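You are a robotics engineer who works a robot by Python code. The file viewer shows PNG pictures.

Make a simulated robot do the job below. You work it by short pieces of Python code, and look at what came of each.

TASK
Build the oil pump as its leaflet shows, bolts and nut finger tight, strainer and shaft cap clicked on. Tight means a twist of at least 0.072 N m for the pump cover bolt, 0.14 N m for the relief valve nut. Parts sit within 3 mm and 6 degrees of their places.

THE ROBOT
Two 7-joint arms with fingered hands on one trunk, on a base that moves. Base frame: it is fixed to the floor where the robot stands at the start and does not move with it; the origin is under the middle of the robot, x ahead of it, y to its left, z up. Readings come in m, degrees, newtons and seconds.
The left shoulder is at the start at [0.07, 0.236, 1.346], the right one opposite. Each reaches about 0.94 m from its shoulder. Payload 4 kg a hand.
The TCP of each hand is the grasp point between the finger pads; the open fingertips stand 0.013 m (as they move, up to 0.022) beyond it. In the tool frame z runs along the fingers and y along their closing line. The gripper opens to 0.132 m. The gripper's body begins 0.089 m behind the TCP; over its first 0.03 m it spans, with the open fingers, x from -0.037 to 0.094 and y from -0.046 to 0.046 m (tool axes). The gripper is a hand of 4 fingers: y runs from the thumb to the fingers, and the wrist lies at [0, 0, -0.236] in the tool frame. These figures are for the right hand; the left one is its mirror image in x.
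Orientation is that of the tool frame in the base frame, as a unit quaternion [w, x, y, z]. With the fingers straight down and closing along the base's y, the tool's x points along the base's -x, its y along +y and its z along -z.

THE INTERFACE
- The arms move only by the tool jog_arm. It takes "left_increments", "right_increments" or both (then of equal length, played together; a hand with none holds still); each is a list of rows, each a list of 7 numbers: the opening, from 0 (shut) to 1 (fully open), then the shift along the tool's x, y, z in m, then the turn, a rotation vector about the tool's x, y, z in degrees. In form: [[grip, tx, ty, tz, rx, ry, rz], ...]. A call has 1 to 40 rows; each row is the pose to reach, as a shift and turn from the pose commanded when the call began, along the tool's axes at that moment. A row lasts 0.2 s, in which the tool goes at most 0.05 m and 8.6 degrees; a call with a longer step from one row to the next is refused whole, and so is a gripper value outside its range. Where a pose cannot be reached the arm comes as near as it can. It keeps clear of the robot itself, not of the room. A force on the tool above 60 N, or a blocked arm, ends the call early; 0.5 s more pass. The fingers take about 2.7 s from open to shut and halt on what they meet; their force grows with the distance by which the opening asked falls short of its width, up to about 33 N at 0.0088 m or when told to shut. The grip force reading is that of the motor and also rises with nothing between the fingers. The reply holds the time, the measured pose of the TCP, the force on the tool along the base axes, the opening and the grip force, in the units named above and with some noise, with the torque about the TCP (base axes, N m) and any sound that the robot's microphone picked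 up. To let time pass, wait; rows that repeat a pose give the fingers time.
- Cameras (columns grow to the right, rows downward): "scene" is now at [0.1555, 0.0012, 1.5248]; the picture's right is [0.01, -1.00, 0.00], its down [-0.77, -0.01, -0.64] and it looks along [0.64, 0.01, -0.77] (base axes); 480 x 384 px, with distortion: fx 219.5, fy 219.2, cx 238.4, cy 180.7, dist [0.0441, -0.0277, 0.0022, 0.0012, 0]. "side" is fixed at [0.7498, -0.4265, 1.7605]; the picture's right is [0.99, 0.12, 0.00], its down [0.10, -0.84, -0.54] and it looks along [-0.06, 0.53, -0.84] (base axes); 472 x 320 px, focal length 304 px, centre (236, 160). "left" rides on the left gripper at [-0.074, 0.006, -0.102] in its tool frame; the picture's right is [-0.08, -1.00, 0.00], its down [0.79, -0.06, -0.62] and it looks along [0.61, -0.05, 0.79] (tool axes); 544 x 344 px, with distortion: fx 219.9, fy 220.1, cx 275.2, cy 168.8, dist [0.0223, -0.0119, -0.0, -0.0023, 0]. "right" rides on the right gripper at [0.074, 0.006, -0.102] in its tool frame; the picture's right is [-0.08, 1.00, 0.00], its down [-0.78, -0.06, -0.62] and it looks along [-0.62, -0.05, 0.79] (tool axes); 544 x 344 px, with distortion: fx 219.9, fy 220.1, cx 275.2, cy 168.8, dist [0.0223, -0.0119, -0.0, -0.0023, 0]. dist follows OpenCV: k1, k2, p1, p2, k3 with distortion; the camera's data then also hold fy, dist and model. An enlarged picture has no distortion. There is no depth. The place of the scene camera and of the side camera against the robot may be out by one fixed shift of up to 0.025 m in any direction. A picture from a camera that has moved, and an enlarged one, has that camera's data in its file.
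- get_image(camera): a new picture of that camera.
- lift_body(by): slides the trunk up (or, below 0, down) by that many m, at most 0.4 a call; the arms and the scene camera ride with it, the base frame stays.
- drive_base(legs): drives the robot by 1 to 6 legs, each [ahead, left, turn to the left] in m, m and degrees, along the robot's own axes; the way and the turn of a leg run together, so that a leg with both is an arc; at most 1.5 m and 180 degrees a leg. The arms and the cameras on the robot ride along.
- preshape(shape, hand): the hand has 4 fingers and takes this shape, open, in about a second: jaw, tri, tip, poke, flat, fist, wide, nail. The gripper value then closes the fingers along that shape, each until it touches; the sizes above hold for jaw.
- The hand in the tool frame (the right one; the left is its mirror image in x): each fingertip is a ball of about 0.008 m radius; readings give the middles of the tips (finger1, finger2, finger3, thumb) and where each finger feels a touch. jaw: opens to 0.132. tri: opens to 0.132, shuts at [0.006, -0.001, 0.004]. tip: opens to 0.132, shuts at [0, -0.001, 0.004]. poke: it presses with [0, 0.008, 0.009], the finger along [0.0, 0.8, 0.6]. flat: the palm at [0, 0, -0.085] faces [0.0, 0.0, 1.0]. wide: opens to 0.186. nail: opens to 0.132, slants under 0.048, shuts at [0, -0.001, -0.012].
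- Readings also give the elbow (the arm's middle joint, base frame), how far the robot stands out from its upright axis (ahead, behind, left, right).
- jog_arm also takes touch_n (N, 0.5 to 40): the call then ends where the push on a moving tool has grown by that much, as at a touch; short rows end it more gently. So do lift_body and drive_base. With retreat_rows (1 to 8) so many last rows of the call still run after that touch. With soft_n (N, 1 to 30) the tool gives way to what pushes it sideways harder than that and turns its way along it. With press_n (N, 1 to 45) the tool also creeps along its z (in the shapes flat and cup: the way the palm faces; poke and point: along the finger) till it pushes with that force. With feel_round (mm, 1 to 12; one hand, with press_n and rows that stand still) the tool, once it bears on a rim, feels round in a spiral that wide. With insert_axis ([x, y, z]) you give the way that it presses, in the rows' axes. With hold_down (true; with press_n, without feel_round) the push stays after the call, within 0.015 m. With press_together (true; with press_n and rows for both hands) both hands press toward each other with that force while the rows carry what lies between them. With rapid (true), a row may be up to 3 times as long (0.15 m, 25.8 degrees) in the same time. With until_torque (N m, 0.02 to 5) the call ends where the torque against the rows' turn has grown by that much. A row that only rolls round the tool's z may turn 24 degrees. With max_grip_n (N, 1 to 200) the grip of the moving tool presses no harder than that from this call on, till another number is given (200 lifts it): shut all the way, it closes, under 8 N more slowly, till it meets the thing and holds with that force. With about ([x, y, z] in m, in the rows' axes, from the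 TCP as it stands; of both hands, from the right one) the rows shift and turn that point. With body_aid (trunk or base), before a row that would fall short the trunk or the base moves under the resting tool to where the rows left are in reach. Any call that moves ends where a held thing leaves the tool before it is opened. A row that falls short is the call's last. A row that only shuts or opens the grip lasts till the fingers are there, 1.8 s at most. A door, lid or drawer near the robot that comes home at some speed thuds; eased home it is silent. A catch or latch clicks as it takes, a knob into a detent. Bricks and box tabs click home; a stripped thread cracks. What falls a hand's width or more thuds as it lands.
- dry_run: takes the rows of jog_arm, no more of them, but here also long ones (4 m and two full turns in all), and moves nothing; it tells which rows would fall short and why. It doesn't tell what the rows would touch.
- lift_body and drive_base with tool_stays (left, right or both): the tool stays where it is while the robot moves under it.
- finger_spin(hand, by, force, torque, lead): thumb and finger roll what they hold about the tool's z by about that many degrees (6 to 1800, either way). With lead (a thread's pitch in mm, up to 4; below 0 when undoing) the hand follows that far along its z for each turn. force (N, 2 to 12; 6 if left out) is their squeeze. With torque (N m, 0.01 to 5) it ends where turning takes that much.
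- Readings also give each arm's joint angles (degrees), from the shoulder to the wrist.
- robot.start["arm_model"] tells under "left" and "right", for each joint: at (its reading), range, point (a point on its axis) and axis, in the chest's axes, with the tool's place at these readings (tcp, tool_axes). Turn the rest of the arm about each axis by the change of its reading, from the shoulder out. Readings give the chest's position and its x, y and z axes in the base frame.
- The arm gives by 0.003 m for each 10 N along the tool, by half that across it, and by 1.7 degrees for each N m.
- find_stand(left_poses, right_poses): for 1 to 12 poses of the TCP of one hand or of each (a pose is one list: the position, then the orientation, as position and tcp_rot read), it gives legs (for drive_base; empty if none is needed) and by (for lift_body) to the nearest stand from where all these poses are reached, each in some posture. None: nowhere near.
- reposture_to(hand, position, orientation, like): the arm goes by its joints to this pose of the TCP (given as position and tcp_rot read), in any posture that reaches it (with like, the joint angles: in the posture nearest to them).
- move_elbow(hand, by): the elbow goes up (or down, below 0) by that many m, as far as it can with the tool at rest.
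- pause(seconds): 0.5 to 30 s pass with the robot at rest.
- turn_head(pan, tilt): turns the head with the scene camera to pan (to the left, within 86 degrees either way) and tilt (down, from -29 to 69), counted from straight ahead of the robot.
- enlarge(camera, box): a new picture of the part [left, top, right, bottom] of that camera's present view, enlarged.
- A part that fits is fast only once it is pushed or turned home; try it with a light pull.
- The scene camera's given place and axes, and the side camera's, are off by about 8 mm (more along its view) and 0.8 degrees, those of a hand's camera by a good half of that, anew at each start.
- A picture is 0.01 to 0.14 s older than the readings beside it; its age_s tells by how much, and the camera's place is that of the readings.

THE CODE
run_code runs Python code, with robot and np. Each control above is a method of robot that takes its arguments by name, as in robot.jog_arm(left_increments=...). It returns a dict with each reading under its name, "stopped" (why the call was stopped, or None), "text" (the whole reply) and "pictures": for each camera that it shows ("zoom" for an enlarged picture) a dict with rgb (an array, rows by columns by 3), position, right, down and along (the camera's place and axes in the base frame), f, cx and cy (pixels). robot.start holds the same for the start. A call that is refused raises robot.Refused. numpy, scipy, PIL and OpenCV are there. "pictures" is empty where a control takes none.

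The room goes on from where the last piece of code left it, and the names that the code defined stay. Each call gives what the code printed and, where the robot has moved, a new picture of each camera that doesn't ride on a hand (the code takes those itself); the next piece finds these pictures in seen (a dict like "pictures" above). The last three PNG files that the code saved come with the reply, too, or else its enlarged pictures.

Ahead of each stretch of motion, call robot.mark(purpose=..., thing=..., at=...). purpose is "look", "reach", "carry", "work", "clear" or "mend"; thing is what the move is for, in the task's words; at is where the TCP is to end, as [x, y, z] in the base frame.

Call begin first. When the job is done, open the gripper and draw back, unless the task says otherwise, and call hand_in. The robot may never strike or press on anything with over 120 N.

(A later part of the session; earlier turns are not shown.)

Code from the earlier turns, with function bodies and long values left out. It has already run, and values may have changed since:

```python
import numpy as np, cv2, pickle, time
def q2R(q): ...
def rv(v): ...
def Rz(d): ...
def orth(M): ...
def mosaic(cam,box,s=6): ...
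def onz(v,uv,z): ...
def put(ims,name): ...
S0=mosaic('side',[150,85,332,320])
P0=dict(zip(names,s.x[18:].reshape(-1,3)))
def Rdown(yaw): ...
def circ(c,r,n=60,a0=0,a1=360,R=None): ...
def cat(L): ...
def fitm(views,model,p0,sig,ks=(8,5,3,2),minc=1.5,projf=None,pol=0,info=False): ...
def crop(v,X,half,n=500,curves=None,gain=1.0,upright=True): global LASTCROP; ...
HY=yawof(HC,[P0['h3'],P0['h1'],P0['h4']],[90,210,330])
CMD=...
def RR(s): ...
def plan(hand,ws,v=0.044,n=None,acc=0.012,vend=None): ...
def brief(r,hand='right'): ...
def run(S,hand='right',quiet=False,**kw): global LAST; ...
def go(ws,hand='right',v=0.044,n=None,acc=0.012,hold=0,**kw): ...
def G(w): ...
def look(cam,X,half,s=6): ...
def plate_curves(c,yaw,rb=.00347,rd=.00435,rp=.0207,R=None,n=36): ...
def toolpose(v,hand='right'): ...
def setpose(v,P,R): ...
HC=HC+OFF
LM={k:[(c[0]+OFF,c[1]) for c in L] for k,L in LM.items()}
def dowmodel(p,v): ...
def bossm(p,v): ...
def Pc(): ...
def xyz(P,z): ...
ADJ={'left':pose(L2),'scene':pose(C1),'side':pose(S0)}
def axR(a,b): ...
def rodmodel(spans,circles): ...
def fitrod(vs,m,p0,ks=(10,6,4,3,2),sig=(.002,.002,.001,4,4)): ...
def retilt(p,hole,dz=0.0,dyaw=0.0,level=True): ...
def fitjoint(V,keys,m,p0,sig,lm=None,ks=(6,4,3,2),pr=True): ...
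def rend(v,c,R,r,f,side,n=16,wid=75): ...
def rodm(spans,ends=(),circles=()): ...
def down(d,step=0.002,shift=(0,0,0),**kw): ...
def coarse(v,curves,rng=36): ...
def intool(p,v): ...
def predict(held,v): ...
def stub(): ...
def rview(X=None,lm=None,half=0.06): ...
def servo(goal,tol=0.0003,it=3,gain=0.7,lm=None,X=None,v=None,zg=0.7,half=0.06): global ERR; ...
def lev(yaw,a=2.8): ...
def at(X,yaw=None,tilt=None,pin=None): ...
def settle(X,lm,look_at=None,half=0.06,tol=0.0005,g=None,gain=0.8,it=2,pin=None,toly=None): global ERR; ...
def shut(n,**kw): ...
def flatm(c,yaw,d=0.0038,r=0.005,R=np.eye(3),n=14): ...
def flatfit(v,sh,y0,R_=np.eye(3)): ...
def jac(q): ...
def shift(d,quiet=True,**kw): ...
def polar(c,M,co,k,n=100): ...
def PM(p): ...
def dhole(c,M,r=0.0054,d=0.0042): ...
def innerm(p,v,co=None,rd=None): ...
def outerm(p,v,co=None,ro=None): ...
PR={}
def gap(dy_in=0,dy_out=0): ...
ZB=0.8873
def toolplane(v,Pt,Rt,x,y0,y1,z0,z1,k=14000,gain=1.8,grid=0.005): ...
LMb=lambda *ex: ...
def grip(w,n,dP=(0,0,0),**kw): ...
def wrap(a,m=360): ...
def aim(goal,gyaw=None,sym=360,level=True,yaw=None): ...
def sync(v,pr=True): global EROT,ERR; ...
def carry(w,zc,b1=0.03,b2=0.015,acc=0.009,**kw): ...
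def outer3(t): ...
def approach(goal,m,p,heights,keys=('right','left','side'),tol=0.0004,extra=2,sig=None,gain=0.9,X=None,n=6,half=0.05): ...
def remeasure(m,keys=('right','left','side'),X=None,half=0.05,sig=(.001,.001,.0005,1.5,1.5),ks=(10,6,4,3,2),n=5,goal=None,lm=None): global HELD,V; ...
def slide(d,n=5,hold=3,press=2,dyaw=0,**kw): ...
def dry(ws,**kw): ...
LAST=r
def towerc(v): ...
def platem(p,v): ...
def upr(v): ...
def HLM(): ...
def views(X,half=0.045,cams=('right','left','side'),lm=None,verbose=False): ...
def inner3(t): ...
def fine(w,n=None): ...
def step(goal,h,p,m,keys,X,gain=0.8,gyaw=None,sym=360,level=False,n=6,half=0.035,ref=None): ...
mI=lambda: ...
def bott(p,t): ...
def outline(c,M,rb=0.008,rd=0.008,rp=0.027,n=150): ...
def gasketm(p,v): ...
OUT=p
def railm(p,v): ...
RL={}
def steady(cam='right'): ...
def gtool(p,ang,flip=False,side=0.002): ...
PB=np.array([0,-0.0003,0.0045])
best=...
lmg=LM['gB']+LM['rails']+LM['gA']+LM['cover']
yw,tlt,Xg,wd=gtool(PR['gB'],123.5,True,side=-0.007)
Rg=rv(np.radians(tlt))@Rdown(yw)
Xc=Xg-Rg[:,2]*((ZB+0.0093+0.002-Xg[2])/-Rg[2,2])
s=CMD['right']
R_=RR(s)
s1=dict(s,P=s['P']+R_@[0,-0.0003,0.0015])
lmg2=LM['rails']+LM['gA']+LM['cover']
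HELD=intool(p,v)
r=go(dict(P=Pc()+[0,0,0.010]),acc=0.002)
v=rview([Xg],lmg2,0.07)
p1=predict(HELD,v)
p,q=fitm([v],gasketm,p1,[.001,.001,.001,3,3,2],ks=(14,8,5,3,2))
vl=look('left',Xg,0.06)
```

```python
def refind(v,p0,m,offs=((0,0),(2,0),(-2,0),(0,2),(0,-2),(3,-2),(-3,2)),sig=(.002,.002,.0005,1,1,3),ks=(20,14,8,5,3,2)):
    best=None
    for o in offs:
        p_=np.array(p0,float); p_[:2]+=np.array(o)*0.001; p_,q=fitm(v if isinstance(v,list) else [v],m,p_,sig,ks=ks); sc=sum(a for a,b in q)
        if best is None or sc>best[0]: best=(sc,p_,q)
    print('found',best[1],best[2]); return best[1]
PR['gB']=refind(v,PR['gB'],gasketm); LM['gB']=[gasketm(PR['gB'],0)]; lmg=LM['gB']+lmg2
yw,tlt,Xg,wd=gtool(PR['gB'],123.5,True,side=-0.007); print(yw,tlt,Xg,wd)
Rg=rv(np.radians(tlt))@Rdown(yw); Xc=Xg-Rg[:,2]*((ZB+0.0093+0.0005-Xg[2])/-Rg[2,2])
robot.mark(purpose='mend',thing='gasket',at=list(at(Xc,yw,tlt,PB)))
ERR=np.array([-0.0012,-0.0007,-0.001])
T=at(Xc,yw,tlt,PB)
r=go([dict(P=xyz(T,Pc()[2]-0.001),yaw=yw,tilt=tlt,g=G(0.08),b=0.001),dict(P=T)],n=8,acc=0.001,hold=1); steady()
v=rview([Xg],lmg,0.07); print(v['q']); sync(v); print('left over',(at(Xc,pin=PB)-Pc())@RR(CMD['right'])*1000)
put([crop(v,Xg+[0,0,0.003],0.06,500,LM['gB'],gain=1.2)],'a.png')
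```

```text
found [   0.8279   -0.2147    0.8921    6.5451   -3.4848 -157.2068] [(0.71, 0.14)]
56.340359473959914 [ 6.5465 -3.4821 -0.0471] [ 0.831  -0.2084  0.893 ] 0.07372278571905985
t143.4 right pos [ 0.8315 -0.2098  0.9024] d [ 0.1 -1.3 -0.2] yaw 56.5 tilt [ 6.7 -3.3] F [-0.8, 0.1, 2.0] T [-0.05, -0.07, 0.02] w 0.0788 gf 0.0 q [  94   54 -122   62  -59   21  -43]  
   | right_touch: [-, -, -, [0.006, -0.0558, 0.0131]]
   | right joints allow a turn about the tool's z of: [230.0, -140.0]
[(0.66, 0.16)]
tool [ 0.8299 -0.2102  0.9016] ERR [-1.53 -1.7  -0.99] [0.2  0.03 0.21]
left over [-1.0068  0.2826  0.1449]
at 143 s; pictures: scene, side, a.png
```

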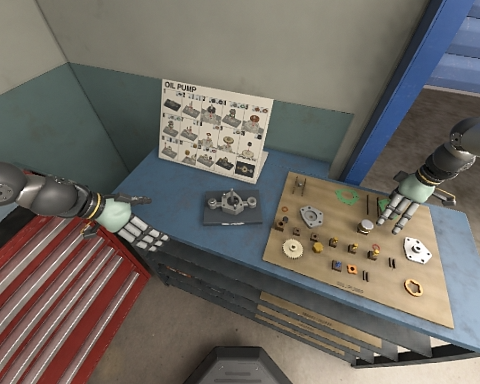

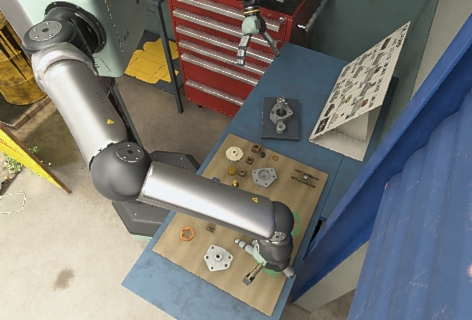

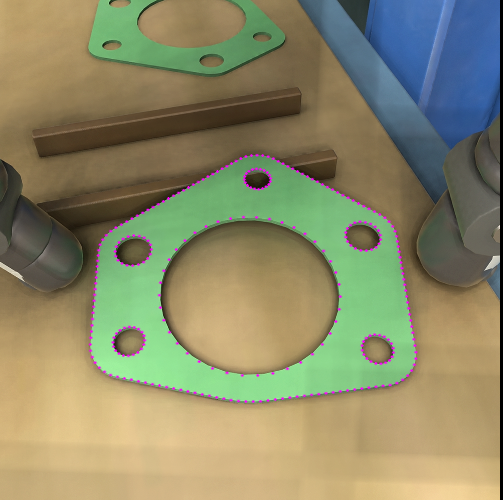

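```python
r=run([dict(CMD['right'],g=G(0.062))]*4,max_grip_n=5); print(np.array(r['right_fingertips'])*1000); steady()
v=rview([Xg],lmg2,0.07); print(v['q']); sync(v)
p=refind(v,PR['gB'],gasketm,offs=((0,0),(2,-1),(-2,1)),sig=(.002,.002,.001,2,2,3)); HELD=intool(p,v); print(HELD[0]*1000,HELD[1][:,2])
put([crop(v,Xg+[0,0,0.003],0.06,500,[gasketm(p,0)],gain=1.2)],'a.png')
```

```text
t145.3 right pos [ 0.8304 -0.2091  0.9043] d [-1.  -0.6  1.7] yaw 56.4 tilt [ 6.8 -3.2] F [-0.2, -1.6, 4.9] T [0.0, 0.03, 0.01] w 0.0612 gf 1.6 q [  94   54 -123   62  -59   21  -44]  
   | left_mean force: [-0.16, 0.05, -0.02]
   | right_mean force: [0.32, -0.62, 2.9]
   | right_touch: [-, [-0.0004, 0.0359, 0.0119], -, [-0.0001, -0.0366, 0.0081]]
   | right joints allow a turn about the tool's z of: [230.0, -140.0]
[[ 23.4  92.7  -3.7]
 [  0.8  36.6   4.5]
 [-22.8  93.4  -4.2]
 [ -0.1 -43.4   4. ]]
[(0.66, 0.19)]
tool [ 0.8301 -0.2108  0.9031] ERR [-1.34 -2.27  0.53] [0.27 0.16 0.23]
found [   0.8283   -0.2151    0.8925    5.4902   -5.8463 -157.4349] [(0.67, 0.16)]
[ 5.9047 -1.1032  9.9261] [ 0.0051  0.0497 -0.9988]
at 145 s; pictures: scene, side, a.png
```

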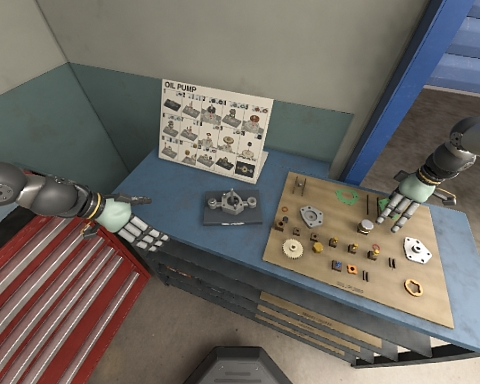

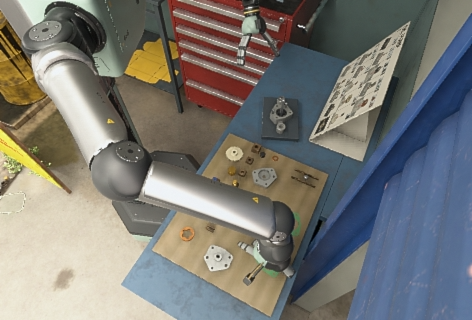

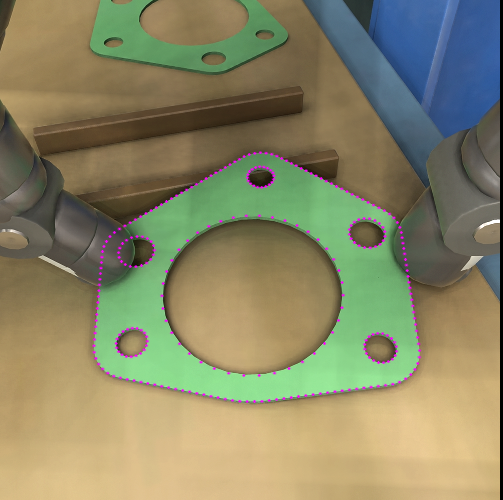

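```python
r=run([dict(CMD['right'],g=G(0.056))]*3,max_grip_n=5); print(np.array(r['right_fingertips'])*1000); steady()
v=rview([Xg],lmg2,0.07); print(v['q']); sync(v)
p=refind(v,p,gasketm,offs=((0,0),(2,-1),(-2,1)),sig=(.002,.002,.001,2,2,3)); HELD=intool(p,v); print(HELD[0]*1000,HELD[1][:,2])
vl=look('left',Xg,0.06); setpose(vl,*ADJ['left'])
put([crop(w,Xg+[0,0,0.003],0.06,600,[gasketm(p,0)] if w is v else [],gain=1.2) for w in (v,vl)],'a.png')
```

```text
t146.4 right pos [ 0.8312 -0.21    0.9033] d [-0.2 -1.5  0.7] yaw 56.4 tilt [ 6.8 -3.2] F [-0.6, 0.0, 5.7] T [-0.01, -0.01, 0.0] w 0.0578 gf 4.9 q [  94   54 -122   62  -59   21  -43]  
   | left_mean force: [0.21, -0.12, -0.27]
   | right_mean force: [-0.01, -0.69, 4.22]
   | right_touch: [-, [-0.0014, 0.0355, 0.0109], -, [0.0001, -0.0367, 0.0104]]
   | right joints allow a turn about the tool's z of: [230.0, -140.0]
[[ 23.3  83.3   1.1]
 [ -0.3  35.    5.6]
 [-22.6  85.9  -0.4]
 [  0.1 -40.    3.5]]
[(0.67, 0.22)]
tool [ 0.8295 -0.2101  0.9032] ERR [-1.87 -1.59  0.64] [0.24 0.12 0.23]
found [   0.8284   -0.2147    0.8921    6.3633   -4.0581 -157.0245] [(0.64, 0.16)]
[ 5.8513 -1.7749 10.4092] [ 0.0007  0.0147 -0.9999]
at 146 s; pictures: scene, side, a.png
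```

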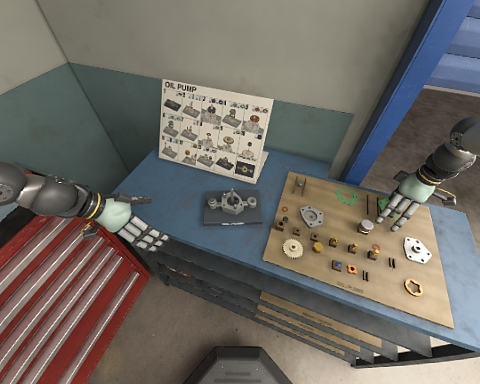

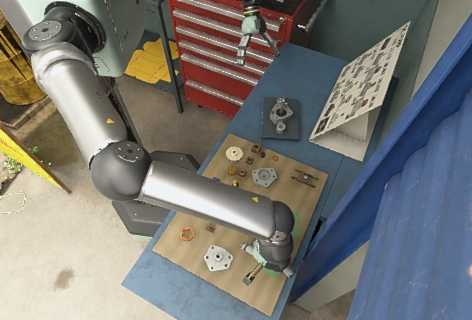

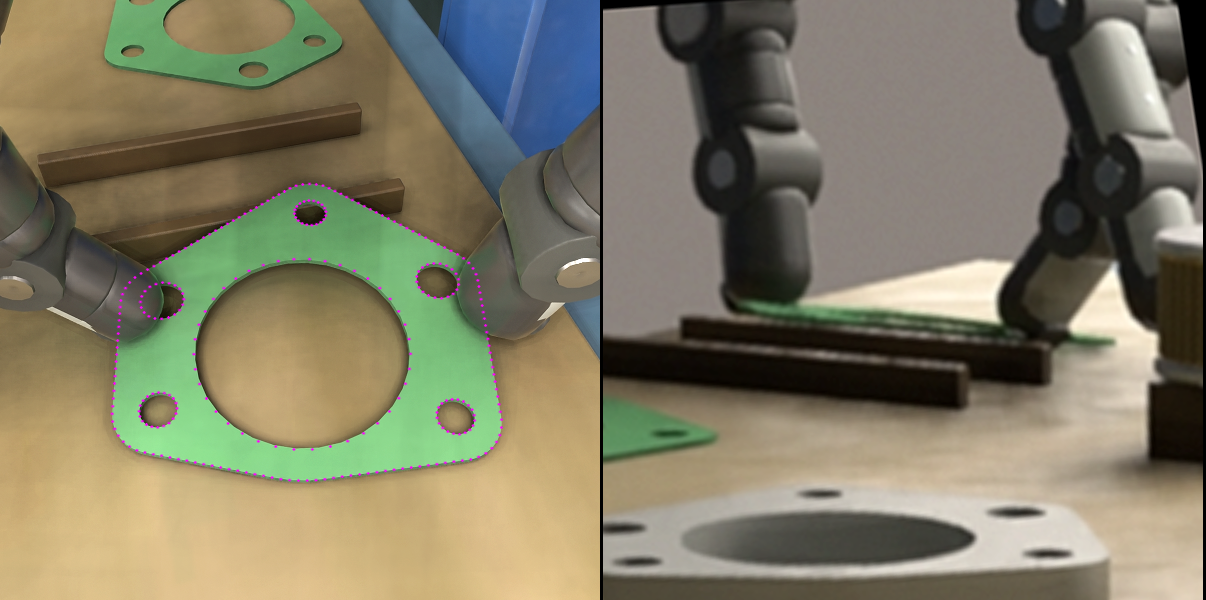

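```python
robot.mark(purpose='mend',thing='gasket',at=[0.806,-0.198,0.888])
r=run([dict(CMD['right'],g=G(0.078))]*2,quiet=True)
ERR=np.array([-0.0014,-0.0012,-0.0008])
def band(p,ang,flip):
    """middle of the band on the side ang, its width, and the tool's turn with the finger outside (flip: thumb outside)"""
    yaw,tilt,_,_=gtool(p,ang,flip); n=np.array([np.cos(np.radians(ang)),np.sin(np.radians(ang)),0]); t=np.array([n[1],-n[0],0]); c=np.array([.0022,0,0])
    o=outline([0,0,0],np.eye(3),*OUT,n=900)[0]-c; s=(o@n)[np.abs(o@t)<0.0003].max()
    return yaw,tilt,p[:3]+PM(p)@(c+n*(s+0.02125)/2),s-0.02125
yw,tlt,Xn,wd=band(p,305.4,False); print(yw,tlt,Xn,wd)
NAIL=np.array([0,-0.0008,-0.001])
r=go(dict(P=at(Xn+[0,0,0.02],yw,tlt,NAIL),yaw=yw,tilt=tlt),quiet=True) if False else go([dict(P=Pc()+[0,0,0.008],b=0.004),dict(P=at(Xn+[0,0,0.022],yw,tlt,NAIL),yaw=yw,tilt=tlt)],acc=0.005,quiet=True)
r=robot.preshape(shape='nail',hand='right'); CMD['right']['g']=1.0
r=run([dict(CMD['right'],g=G(0.024))]*2); print(np.array(r['right_fingertips'])*1000); steady()
v=rview([Xg],lmg2,0.08); print(v['q']); sync(v)
PR['gB']=refind(v,p,gasketm); LM['gB']=[gasketm(PR['gB'],0)]; lmg=LM['gB']+lmg2
vl=look('left',Xg,0.07); setpose(vl,*ADJ['left'])
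put([crop(w,Xn+[0,0,0.01],0.07,600,LM['gB'] if w is v else [],gain=1.2) for w in (v,vl)],'a.png')
```

```text
58.36771359369279 [ 6.3631 -4.0586  0.0078] [ 0.8019 -0.2005  0.8918] 0.015017050680397135
t154.2 right pos [ 0.8004 -0.2008  0.9127] d [-2.3 -2.  -0.9] yaw 58.4 tilt [ 6.4 -3.7] F [0.0, -0.3, 0.1] T [0.04, 0.01, -0.02] w 0.0244 gf 0.0 q [  97   60 -121   74  -60   15  -42]  
   | left_mean force: [-0.11, 0.12, 0.02]
   | right_mean force: [0.03, -0.18, -0.08]
   | right joints allow a turn about the tool's z of: [220.0, -140.0]
[[ 23.1  99.1  -8.3]
 [  0.3  18.6 -11. ]
 [-23.  101.9 -12.4]
 [ -0.3 -22.6 -12.8]]
[(0.69, 0.15)]
tool [ 0.7996 -0.2001  0.9117] ERR [-3.14 -1.37 -1.9 ] [0.14 0.2  0.01]
found [   0.8319   -0.2168    0.8919    6.4819   -3.4771 -156.7089] [(0.56, 0.14)]
at 154 s; pictures: scene, side, a.png
```

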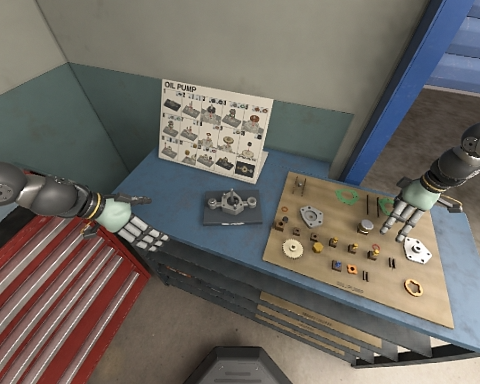

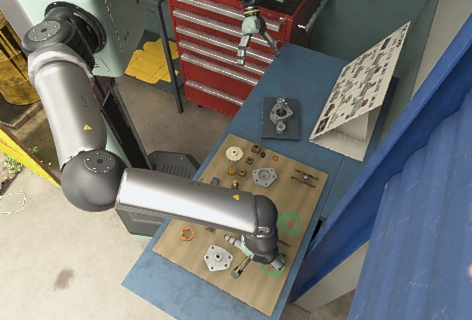

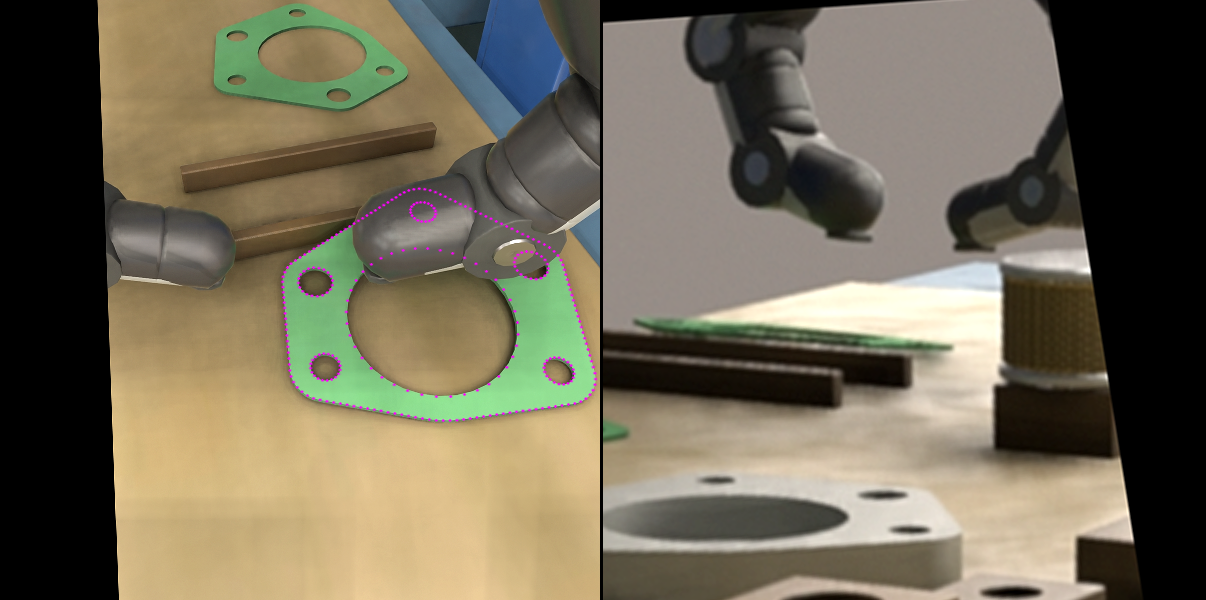

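```python
yw,tlt,Xn,wd=band(PR['gB'],305.4,False); print(yw,tlt,Xn,wd)
NAIL=np.array([0,-0.0012,-0.0024]); tl2=tlt*0.3
ERR=np.array([-0.002,-0.0012,-0.0012])
r=go(dict(P=at(xyz(Xn,ZB+0.008),yw,tl2,NAIL),yaw=yw,tilt=tl2),acc=0.003,hold=1); print(np.array(r['right_fingertips'])*1000); steady()
v=rview([Xn,PR['gB'][:3]],lmg,0.05); print(v['q']); sync(v); print('left over',(at(xyz(Xn,ZB+0.001),pin=NAIL)-Pc())@RR(CMD['right'])*1000)
vl=look('left',Xg,0.07); setpose(vl,*ADJ['left'])
put([crop(w,Xn+[0,0,0.003],0.05,550,LM['gB'] if w is v else [],gain=1.2) for w in (v,vl)],'a.png')
```

```text
58.71651624348007 [ 6.4827 -3.4757 -0.0254] [ 0.8053 -0.2028  0.8919] 0.015017050680397135
t156.1 right pos [ 0.804  -0.1995  0.894 ] d [-2.4  1.4 -0.1] yaw 58.8 tilt [ 1.9 -1. ] F [-0.4, -0.2, -0.3] T [0.0, 0.0, -0.03] w 0.024 gf 0.1 q [  94   56 -122   71  -61   13  -41]  
   | right joints allow a turn about the tool's z of: [230.0, -140.0]
[[ 23.4  98.   -9.6]
 [  0.6  19.9 -11.3]
 [-21.9 102.1 -12.7]
 [ -0.3 -22.6 -12.8]]
[(0.62, 0.17)]
tool [ 0.8036 -0.2003  0.8923] ERR [-2.73  0.56 -1.81] [ 0.01 -0.05  0.03]
left over [ 1.3721 -1.5537  6.3348]
at 156 s; pictures: scene, side, a.png
```

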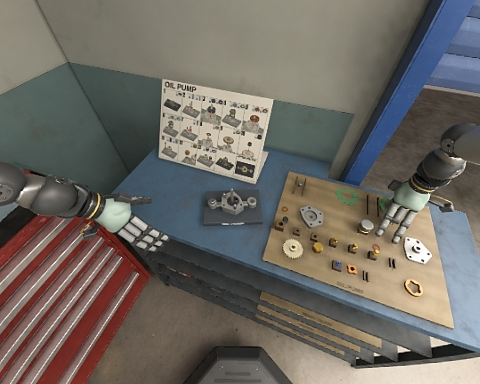

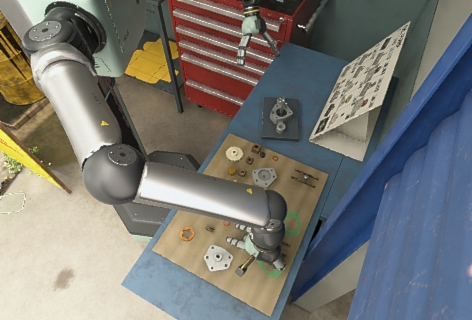

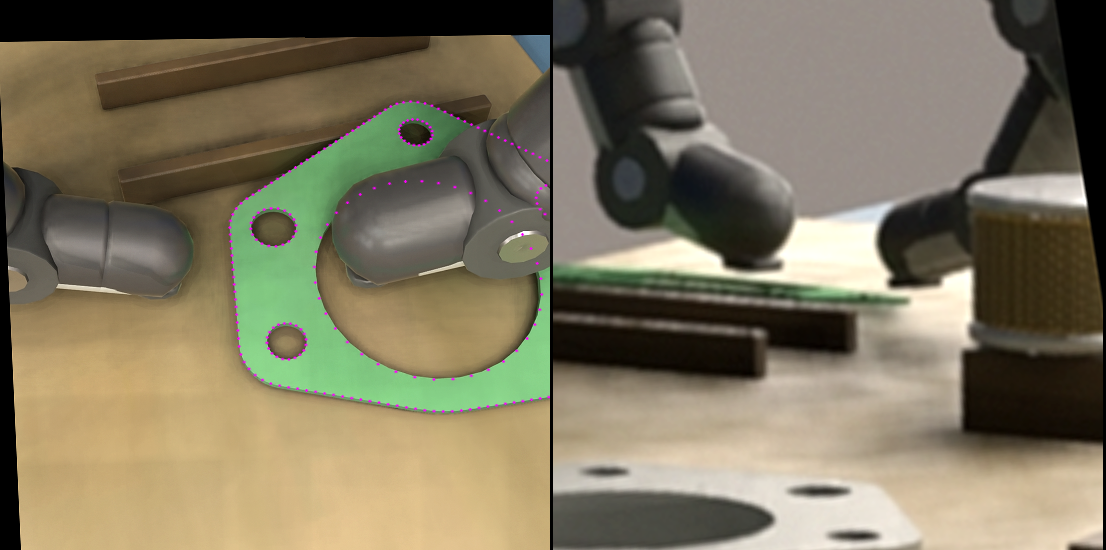

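```python
d=at(xyz(Xn,ZB+0.001),pin=NAIL)-Pc()
r=go(dict(P=Pc()+d*[0.8,0.8,1]),acc=0.002,hold=1,touch_n=4)
r=run([dict(CMD['right'],g=0.)]*2,max_grip_n=5); print(np.array(r['right_fingertips'])*1000); steady()
v=rview([Xn,PR['gB'][:3]],lmg2,0.07); print(v['q']); sync(v)
p=refind(v,PR['gB'],gasketm,offs=((0,0),(2,-1),(-2,1)),sig=(.002,.002,.001,3,3,3)); HELD=intool(p,v); print(HELD[0]*1000,HELD[1][:,2])
vl=look('left',Xg,0.07); setpose(vl,*ADJ['left'])
put([crop(w,Xn+[0,0,0.003],0.05,550,[gasketm(p,0)] if w is v else [],gain=1.2) for w in (v,vl)],'a.png')
```

```text
t157.6 right pos [ 0.8037 -0.2027  0.887 ] d [-3.2 -0.4 -0.7] yaw 58.8 tilt [ 1.9 -1. ] F [-0.2, 0.1, -0.2] T [0.03, 0.01, -0.01] w 0.024 gf 0.1 q [  93   55 -122   70  -60   13  -41]  
   | right joints allow a turn about the tool's z of: [230.0, -140.0]
t159.4 right pos [ 0.8046 -0.2002  0.8887] d [-2.3  2.1  1. ] yaw 58.7 tilt [ 2.  -0.6] F [-1.1, 0.0, 4.3] T [0.17, 0.31, 0.07] w 0.0079 gf 4.7 q [  94   55 -123   70  -61   14  -41]  
   | left_mean force: [0.17, -0.11, -0.12]
   | right_mean force: [-0.18, 0.02, 0.94]
   | right_touch: [[0.023, 0.0964, -0.0008], [0.0017, 0.0053, -0.0037], [-0.0232, 0.094, 0.0019], [0.0023, -0.01, -0.0055]]
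   | right joints allow a turn about the tool's z of: [230.0, -140.0]
[[ 22.5  95.9  -5.8]
 [ -0.1  10.6 -11.2]
 [-22.2  93.5  -4.4]
 [ -0.5 -15.6 -13.1]]
[(0.68, 0.17)]
tool [ 0.8032 -0.2017  0.8871] ERR [-3.73  0.56 -0.57] [0.16 0.33 0.  ]
found [   0.8317   -0.2169    0.8934    3.9251   -4.3361 -157.1381] [(0.59, 0.13)]
[ -2.0508 -32.2338  -6.4515] [ 0.0599  0.0374 -0.9975]
at 159 s; pictures: scene, side, a.png
```

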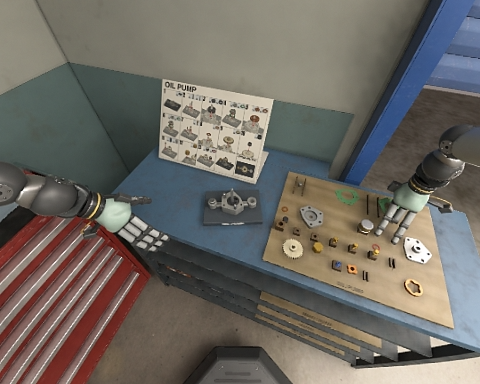

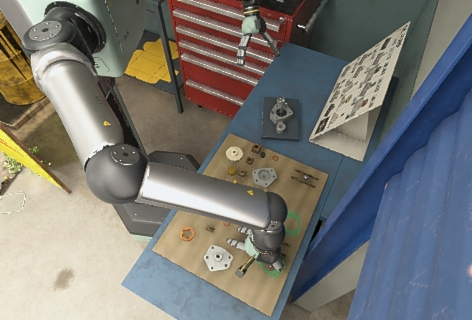

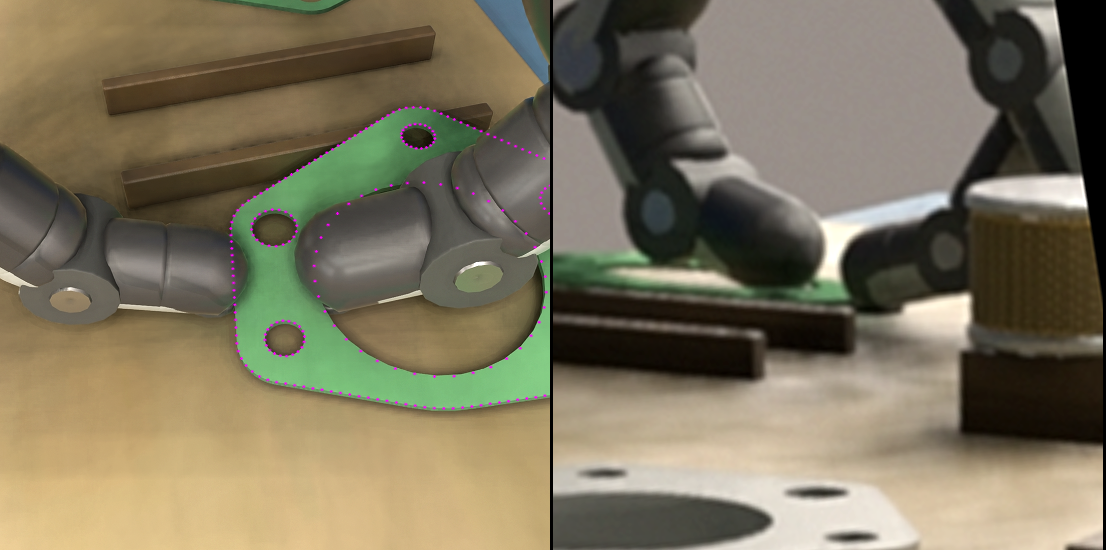

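```python
ERR=np.array([-0.002,-0.001,-0.0012])
RC=(RL['B1'][:3]+RL['B2'][:3])/2; RC[2]=ZB+0.008
robot.mark(purpose='carry',thing='gasket (onto its rails)',at=list(RC+[-0.005,0.028,0]))
r=go(dict(P=Pc()+[0,0,0.018]),acc=0.004); print(np.array(r['right_fingertips'])*1000); steady()
v=rview([Xn,PR['gB'][:3]],lmg2,0.07); print(v['q']); sync(v)
p1=predict(HELD,v); p=refind(v,p1,gasketm,offs=((0,0),(2,-1),(-2,1)),sig=(.002,.002,.002,4,4,3)); print((p-p1)[:3]*1000,(p-p1)[3:]); HELD=intool(p,v); print(HELD[0]*1000,HELD[1][:,2])
vl=look('left',Xg,0.07); setpose(vl,*ADJ['left'])
put([crop(w,p[:3],0.06,550,[gasketm(p,0)] if w is v else [],gain=1.2) for w in (v,vl)],'a.png')
```

```text
t160.7 right pos [ 0.8055 -0.2021  0.9042] d [-1.4  0.2 -1.5] yaw 58.8 tilt [ 2. -1.] F [-0.3, 0.1, 0.0] T [0.0, -0.04, -0.01] w 0.0055 gf 4.9 q [  96   56 -122   71  -63   13  -41]  
   | right_touch: [-, [0.0003, 0.0032, -0.004], -, [0.0001, -0.0126, -0.0042]]
   | right joints allow a turn about the tool's z of: [220.0, -140.0]
[[ 23.   92.2  -3.1]
 [  0.4   9.1 -11.5]
 [-23.   83.2   2.7]
 [  0.1 -14.  -11.4]]
[(0.59, 0.26)]
tool [ 0.8045 -0.203   0.9027] ERR [-2.43 -0.72 -3.03] [0.05 0.09 0.08]
found [   0.8312   -0.2204    0.912     5.6315    1.3835 -155.969 ] [(0.26, 0.28)]
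[-1.7961 -2.2454  2.9142] [1.8132 5.9507 1.0805]
[  0.6866 -31.8501  -9.4715] [ 0.0332 -0.0677 -0.9972]
at 161 s; pictures: scene, side, a.png
```

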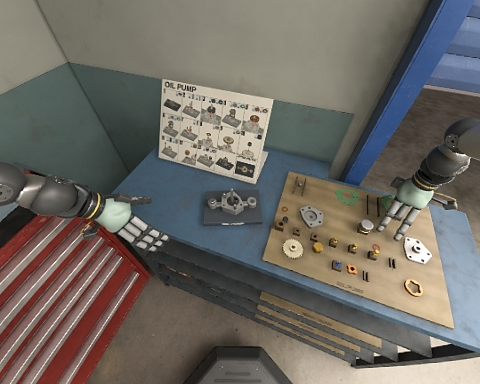

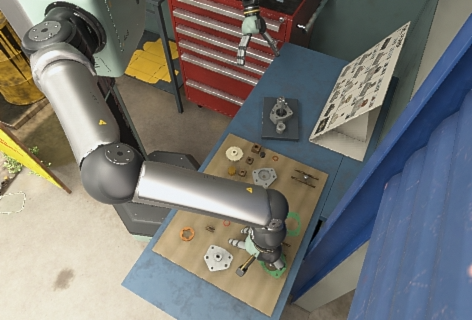

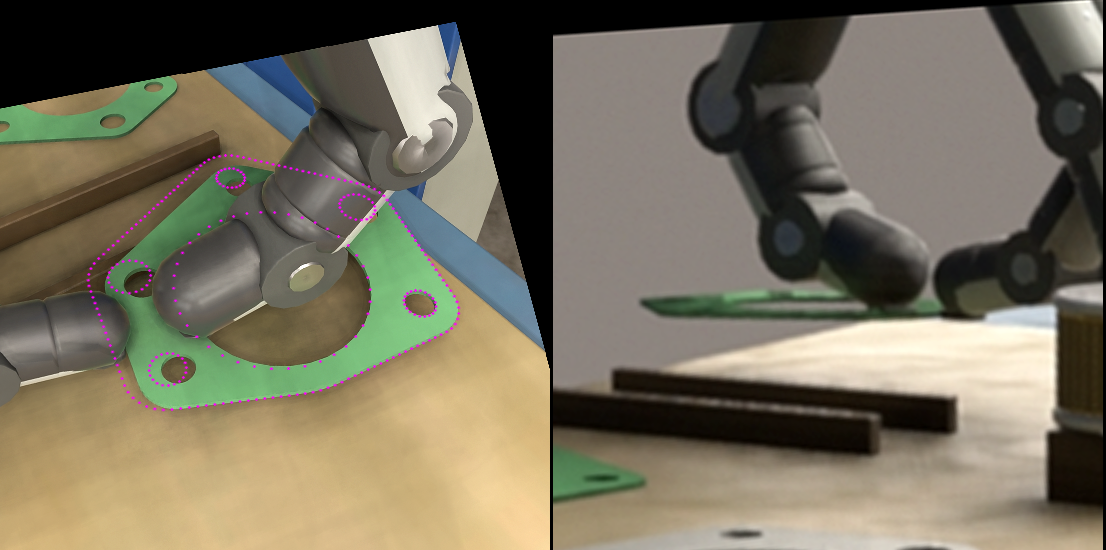

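```python
def held_search(vs,m,v,base,dxs,sig,ks=(16,10,6,4,3,2)):
    best=None
    for dx in dxs:
        H=(base[0]+np.array(dx[:3])*0.001,rv(np.radians(dx[3:]))@base[1] if len(dx)>3 else base[1])
        p_,q=fitm(vs,m,predict(H,v),sig,ks=ks); sc=sum(a for a,b in q)
        if best is None or sc>best[0]: best=(sc,p_,q)
    print('found',best[1],best[2]); return best[1]
Rl=orth(np.array([[*HELD[1][:2,0],0],[*HELD[1][:2,1],0],[0,0,-1]]).T)
p=held_search([v],gasketm,v,(np.array([-0.001,-0.033,-0.0045]),Rl),[(a,0,z,t,0,0) for a in (-2,1) for z,t in ((0,0),(-2,4),(2,-4))],(.002,.002,.002,4,4,3))
HELD=intool(p,v); print(HELD[0]*1000,HELD[1][:,2])
put([crop(w,p[:3],0.06,500,[gasketm(p,0)],gain=1.2) for w in (v,vl)],'a.png')
```

```text
found [   0.8348   -0.2198    0.9066    3.594     0.1206 -156.6547] [(0.38, 0.36)]
[ -1.4642 -34.5603  -3.9712] [ 0.0142 -0.0305 -0.9994]
at 161 s; pictures: a.png
```

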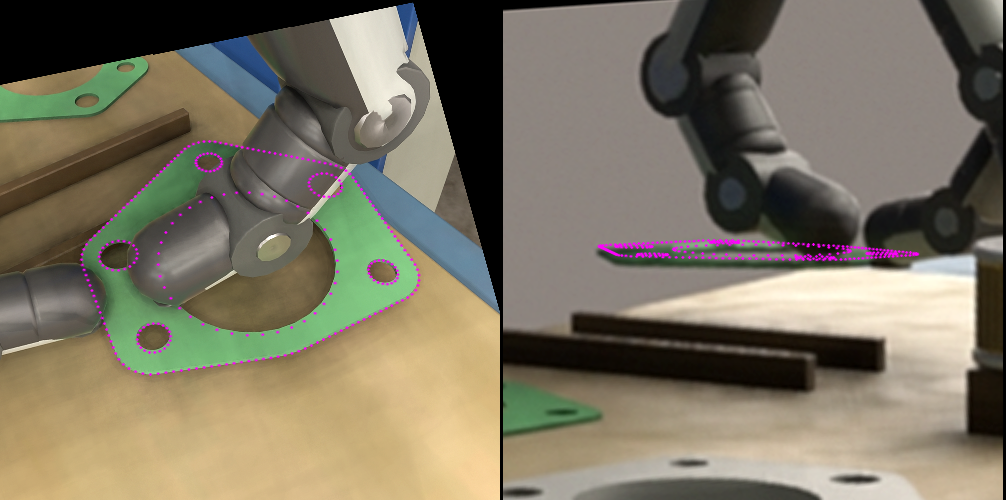

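```python
ERR=np.array([-0.002,-0.001,-0.0015]); EROT=np.eye(3)
yw=10.0; tl3=lev(yw,3.0); R3=rv(np.radians(tl3))@Rdown(yw)
T=RC-R3@HELD[0]-ERR; T[2]=ZB+0.008+0.0035-0.0024-ERR[2]
S=plan('right',[dict(P=xyz(T,0.9065),yaw=yw,tilt=tl3,b=0.006),dict(P=T)],acc=0.006); r=run(S); print(np.array(r['right_fingertips'])*1000); steady()
v=rview([RC],LM['gA']+LM['rails'],0.075); print(v['q']); sync(v)
p=held_search([v],gasketm,v,HELD,[(0,0,0),(0,0,2,-3,0,0)],(.002,.002,.002,4,4,3)); print((p[:3]-RC)*1000)
vl=look('left',RC,0.07); setpose(vl,*ADJ['left'])
put([crop(w,RC,0.07,550,[gasketm(p,0)] if w is v else [],gain=1.2) for w in (v,vl)],'a.png')
```

```text
t163.3 right pos [ 0.8243 -0.1456  0.9065] d [ -9.1 -16.6   8.6] yaw 21.6 tilt [3.1 0.8] F [0.3, -1.0, 0.3] T [-0.02, -0.04, 0.0] w 0.0 gf 5.6 q [  92   51 -115   70  -68   12   -1] STOP: stopped in row 11 (right hand): the held thing left the tool; the commanded pose is now the measured one
   | right_touch: [[0.0167, 0.0843, -0.0144], -, [-0.0163, 0.0788, -0.0134], -]
   | right joints allow a turn about the tool's z of: [180.0, -180.0]
   | stopped in row 11 (right hand): the held thing left the tool; the commanded pose is now the measured one
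[[ 22.9  90.   -3.2]
 [ -0.7   2.3 -12. ]
 [-22.6  81.6   2. ]
 [  0.2  -8.7 -13.1]]
[(0.06, 0.22)]
tool [ 0.8288 -0.1469  0.9061] ERR [ -4.56 -17.91   8.2 ] [ 0.39 -0.22 11.43]
found [  0.844   -0.1795   0.9076   4.7832   5.6277 164.957 ] [(0.09, 0.4)]
[  5.0959 -15.5112  12.2501]
at 163 s; pictures: scene, side, a.png
```

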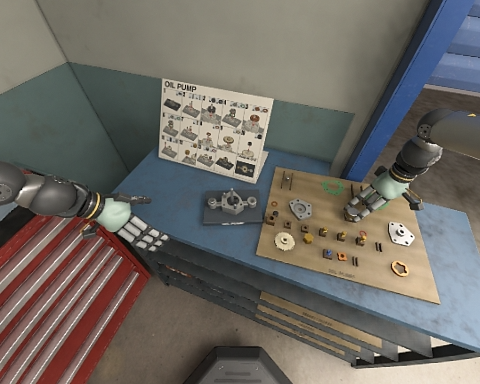

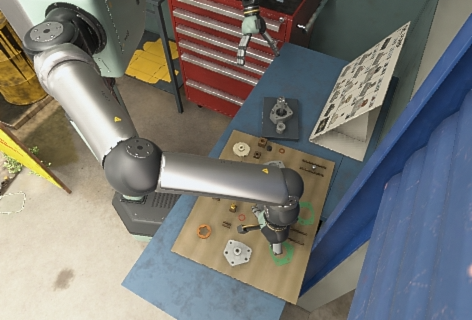

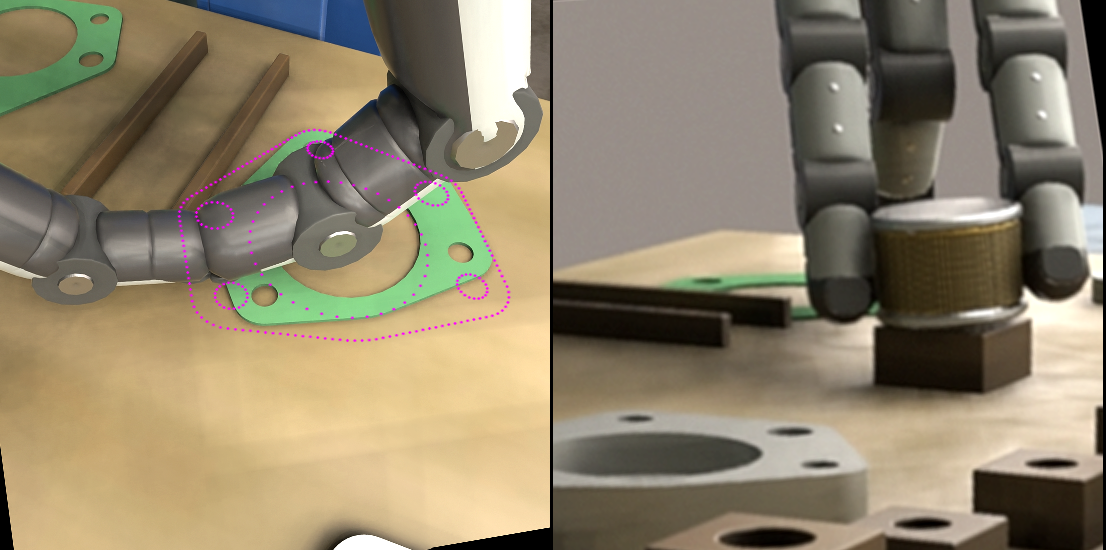

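```python
S1=mosaic('side',[160,85,345,320]); put(S1['rgb'],'a.png')
C2=mosaic('scene',[195,155,450,310]); setpose(C2,*ADJ['scene']); put(C2['rgb'],'b.png')
print(LAST['text'])
```

```text
time_s: 163.3
left_position: [0.7276, 0.5238, 0.9759]
left_tcp_rot: [0.159, 0.812, -0.5, 0.254]
left_ft_force: [0.6, -0.5, -1.1]
left_ft_torque: [-0.01, 0.06, -0.01]
left_grip_width: 0.1317
left_grip_force: 0.1
left_shape: jaw
left_fingertips: [[-0.0229, 0.0741, 0.0054], [0.0, 0.0736, 0.005], [0.0226, 0.0739, 0.0047], [-0.0007, -0.076, 0.0046]]
left_joint angles: [96.0, 74.9, -114.9, 120.4, -39.7, 4.2, -20.7]
left_elbow: [0.4314, 0.8545, 1.3236]
right_position: [0.8243, -0.1456, 0.9065]
right_tcp_rot: [-0.002, -0.187, 0.982, 0.028]
right_ft_force: [0.3, -1.0, 0.3]
right_ft_torque: [-0.02, -0.04, 0.0]
right_grip_width: 0.0
right_grip_force: 5.6
right_shape: nail
right_fingertips: [[0.0229, 0.09, -0.0032], [-0.0007, 0.0023, -0.012], [-0.0226, 0.0816, 0.002], [0.0002, -0.0087, -0.0131]]
right_touch: [[0.0167, 0.0843, -0.0144], -, [-0.0163, 0.0788, -0.0134], -]
right_joint angles: [91.7, 50.6, -114.7, 69.6, -67.9, 12.2, -0.8]
right_elbow: [0.5585, -0.1942, 1.3189]
right joints allow a turn about the tool's z of: [180.0, -180.0]
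trunk travel left (down, up): [-0.804, 0.136]
robot x, y, heading: [0.248, 0.2882, 0.0]
stands out: [0.633, 0.288, 0.639, 0.562]
chest position: [0.2489, 0.2901, 1.3248]
chest axes: [[1.0, 0.0019, -0.0035], [-0.0019, 1.0, 0.0001], [0.0035, -0.0001, 1.0]]
head pan, tilt: [0.6, 50.0]
stopped in row 11 (right hand): the held thing left the tool; the commanded pose is now the measured one
at 163 s; pictures: a.png, b.png
```

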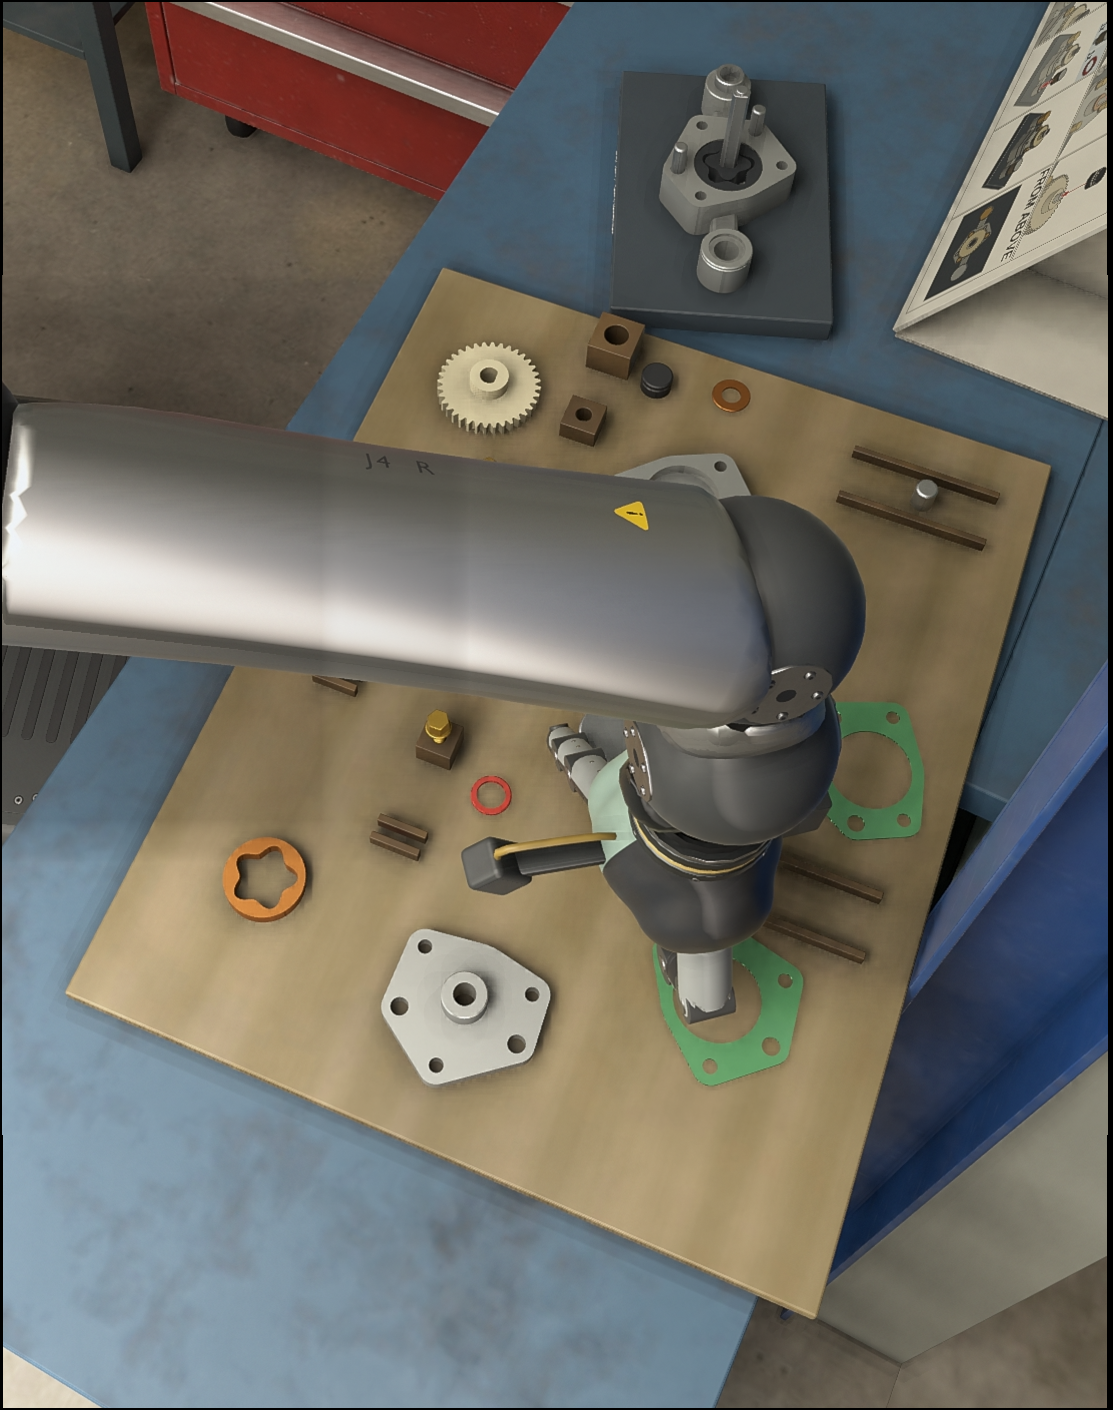

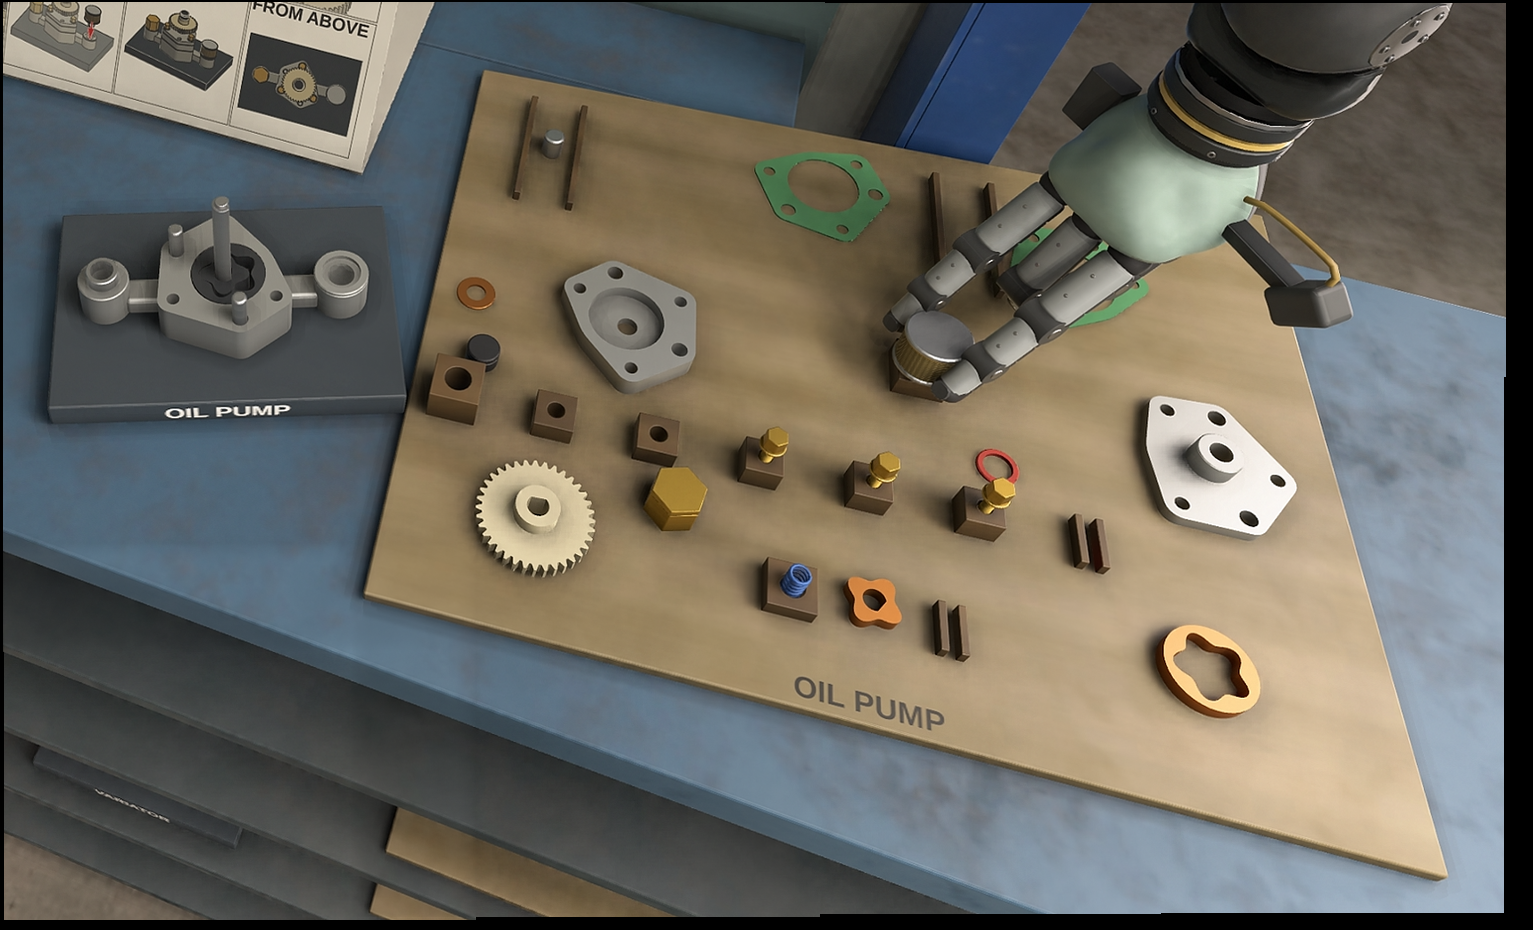

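```python
A=np.array([onz(S0,uv,ZB) for uv in ((478,289),(1071,538),(14,989),(725,1387))]); B=np.array([onz(S1,uv,ZB) for uv in ((443,267),(1051,465),(66,993),(815,1316))])
def rigid2(A,B):
    a=A[:,:2]-A[:,:2].mean(0); b=B[:,:2]-B[:,:2].mean(0); th=np.degrees(np.arctan2((a[:,0]*b[:,1]-a[:,1]*b[:,0]).sum(),(a*b).sum()))
    R=Rz(th); return th,np.r_[B[:,:2].mean(0),0]-R@np.r_[A[:,:2].mean(0),0]
th,tt=rigid2(A,B); BC0=A.mean(0); print(A,B,th,'centre moved',(B.mean(0)-A.mean(0))*1000,np.linalg.norm(B.mean(0)-A.mean(0)))
BOARD0=A.copy()
mv=lambda X: np.asarray(X)@Rz(th).T+tt
print('strainer now',mv(P0['str']),'tool',(mv(P0['str'])-np.array(LAST['right_position']))@q2R(LAST['right_tcp_rot']))
def housefit(vs):
    p,q=fitm(vs,lambda p,v:cat(plate_curves(p[:3],p[3])[:3]+[circ(p[:3]+Rz(p[3])@[-.066,0,.0054],.0068,40),circ(p[:3]+Rz(p[3])@[.064,0,-.0021],.0109,50)]),[*HC,HY],[.001,.001,0,1],ks=(5,3,2)); print('housing shift mm',(p[:2]-HC[:2])*1000,'turn',p[3]-HY,q); return p
housefit([S1])
vl=look('left',mv(P0['str']),0.05); setpose(vl,*ADJ['left'])
put([crop(w,mv(P0['str'])-[0,0,0.015],0.045,500,gain=1.2) for w in (C2,vl)],'a.png')
```

```text
[[ 0.6567  0.2185  0.8873]
 [ 1.0013  0.0898  0.8873]
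 [ 0.4941 -0.221   0.8873]
 [ 0.8395 -0.348   0.8873]] [[ 0.6694  0.2368  0.8873]
 [ 1.0253  0.1401  0.8873]
 [ 0.5472 -0.2163  0.8873]
 [ 0.9023 -0.3125  0.8873]] 5.150104445778512 centre moved [38.1779 27.2019  0.    ] 0.046877424290787305
strainer now [ 0.7904 -0.069   0.9243] tool [ 0.0033  0.0846 -0.0131]
housing shift mm [0.0469 0.1312] turn -0.02420622259967331 [(0.75, 0.21)]
at 163 s; pictures: a.png
```

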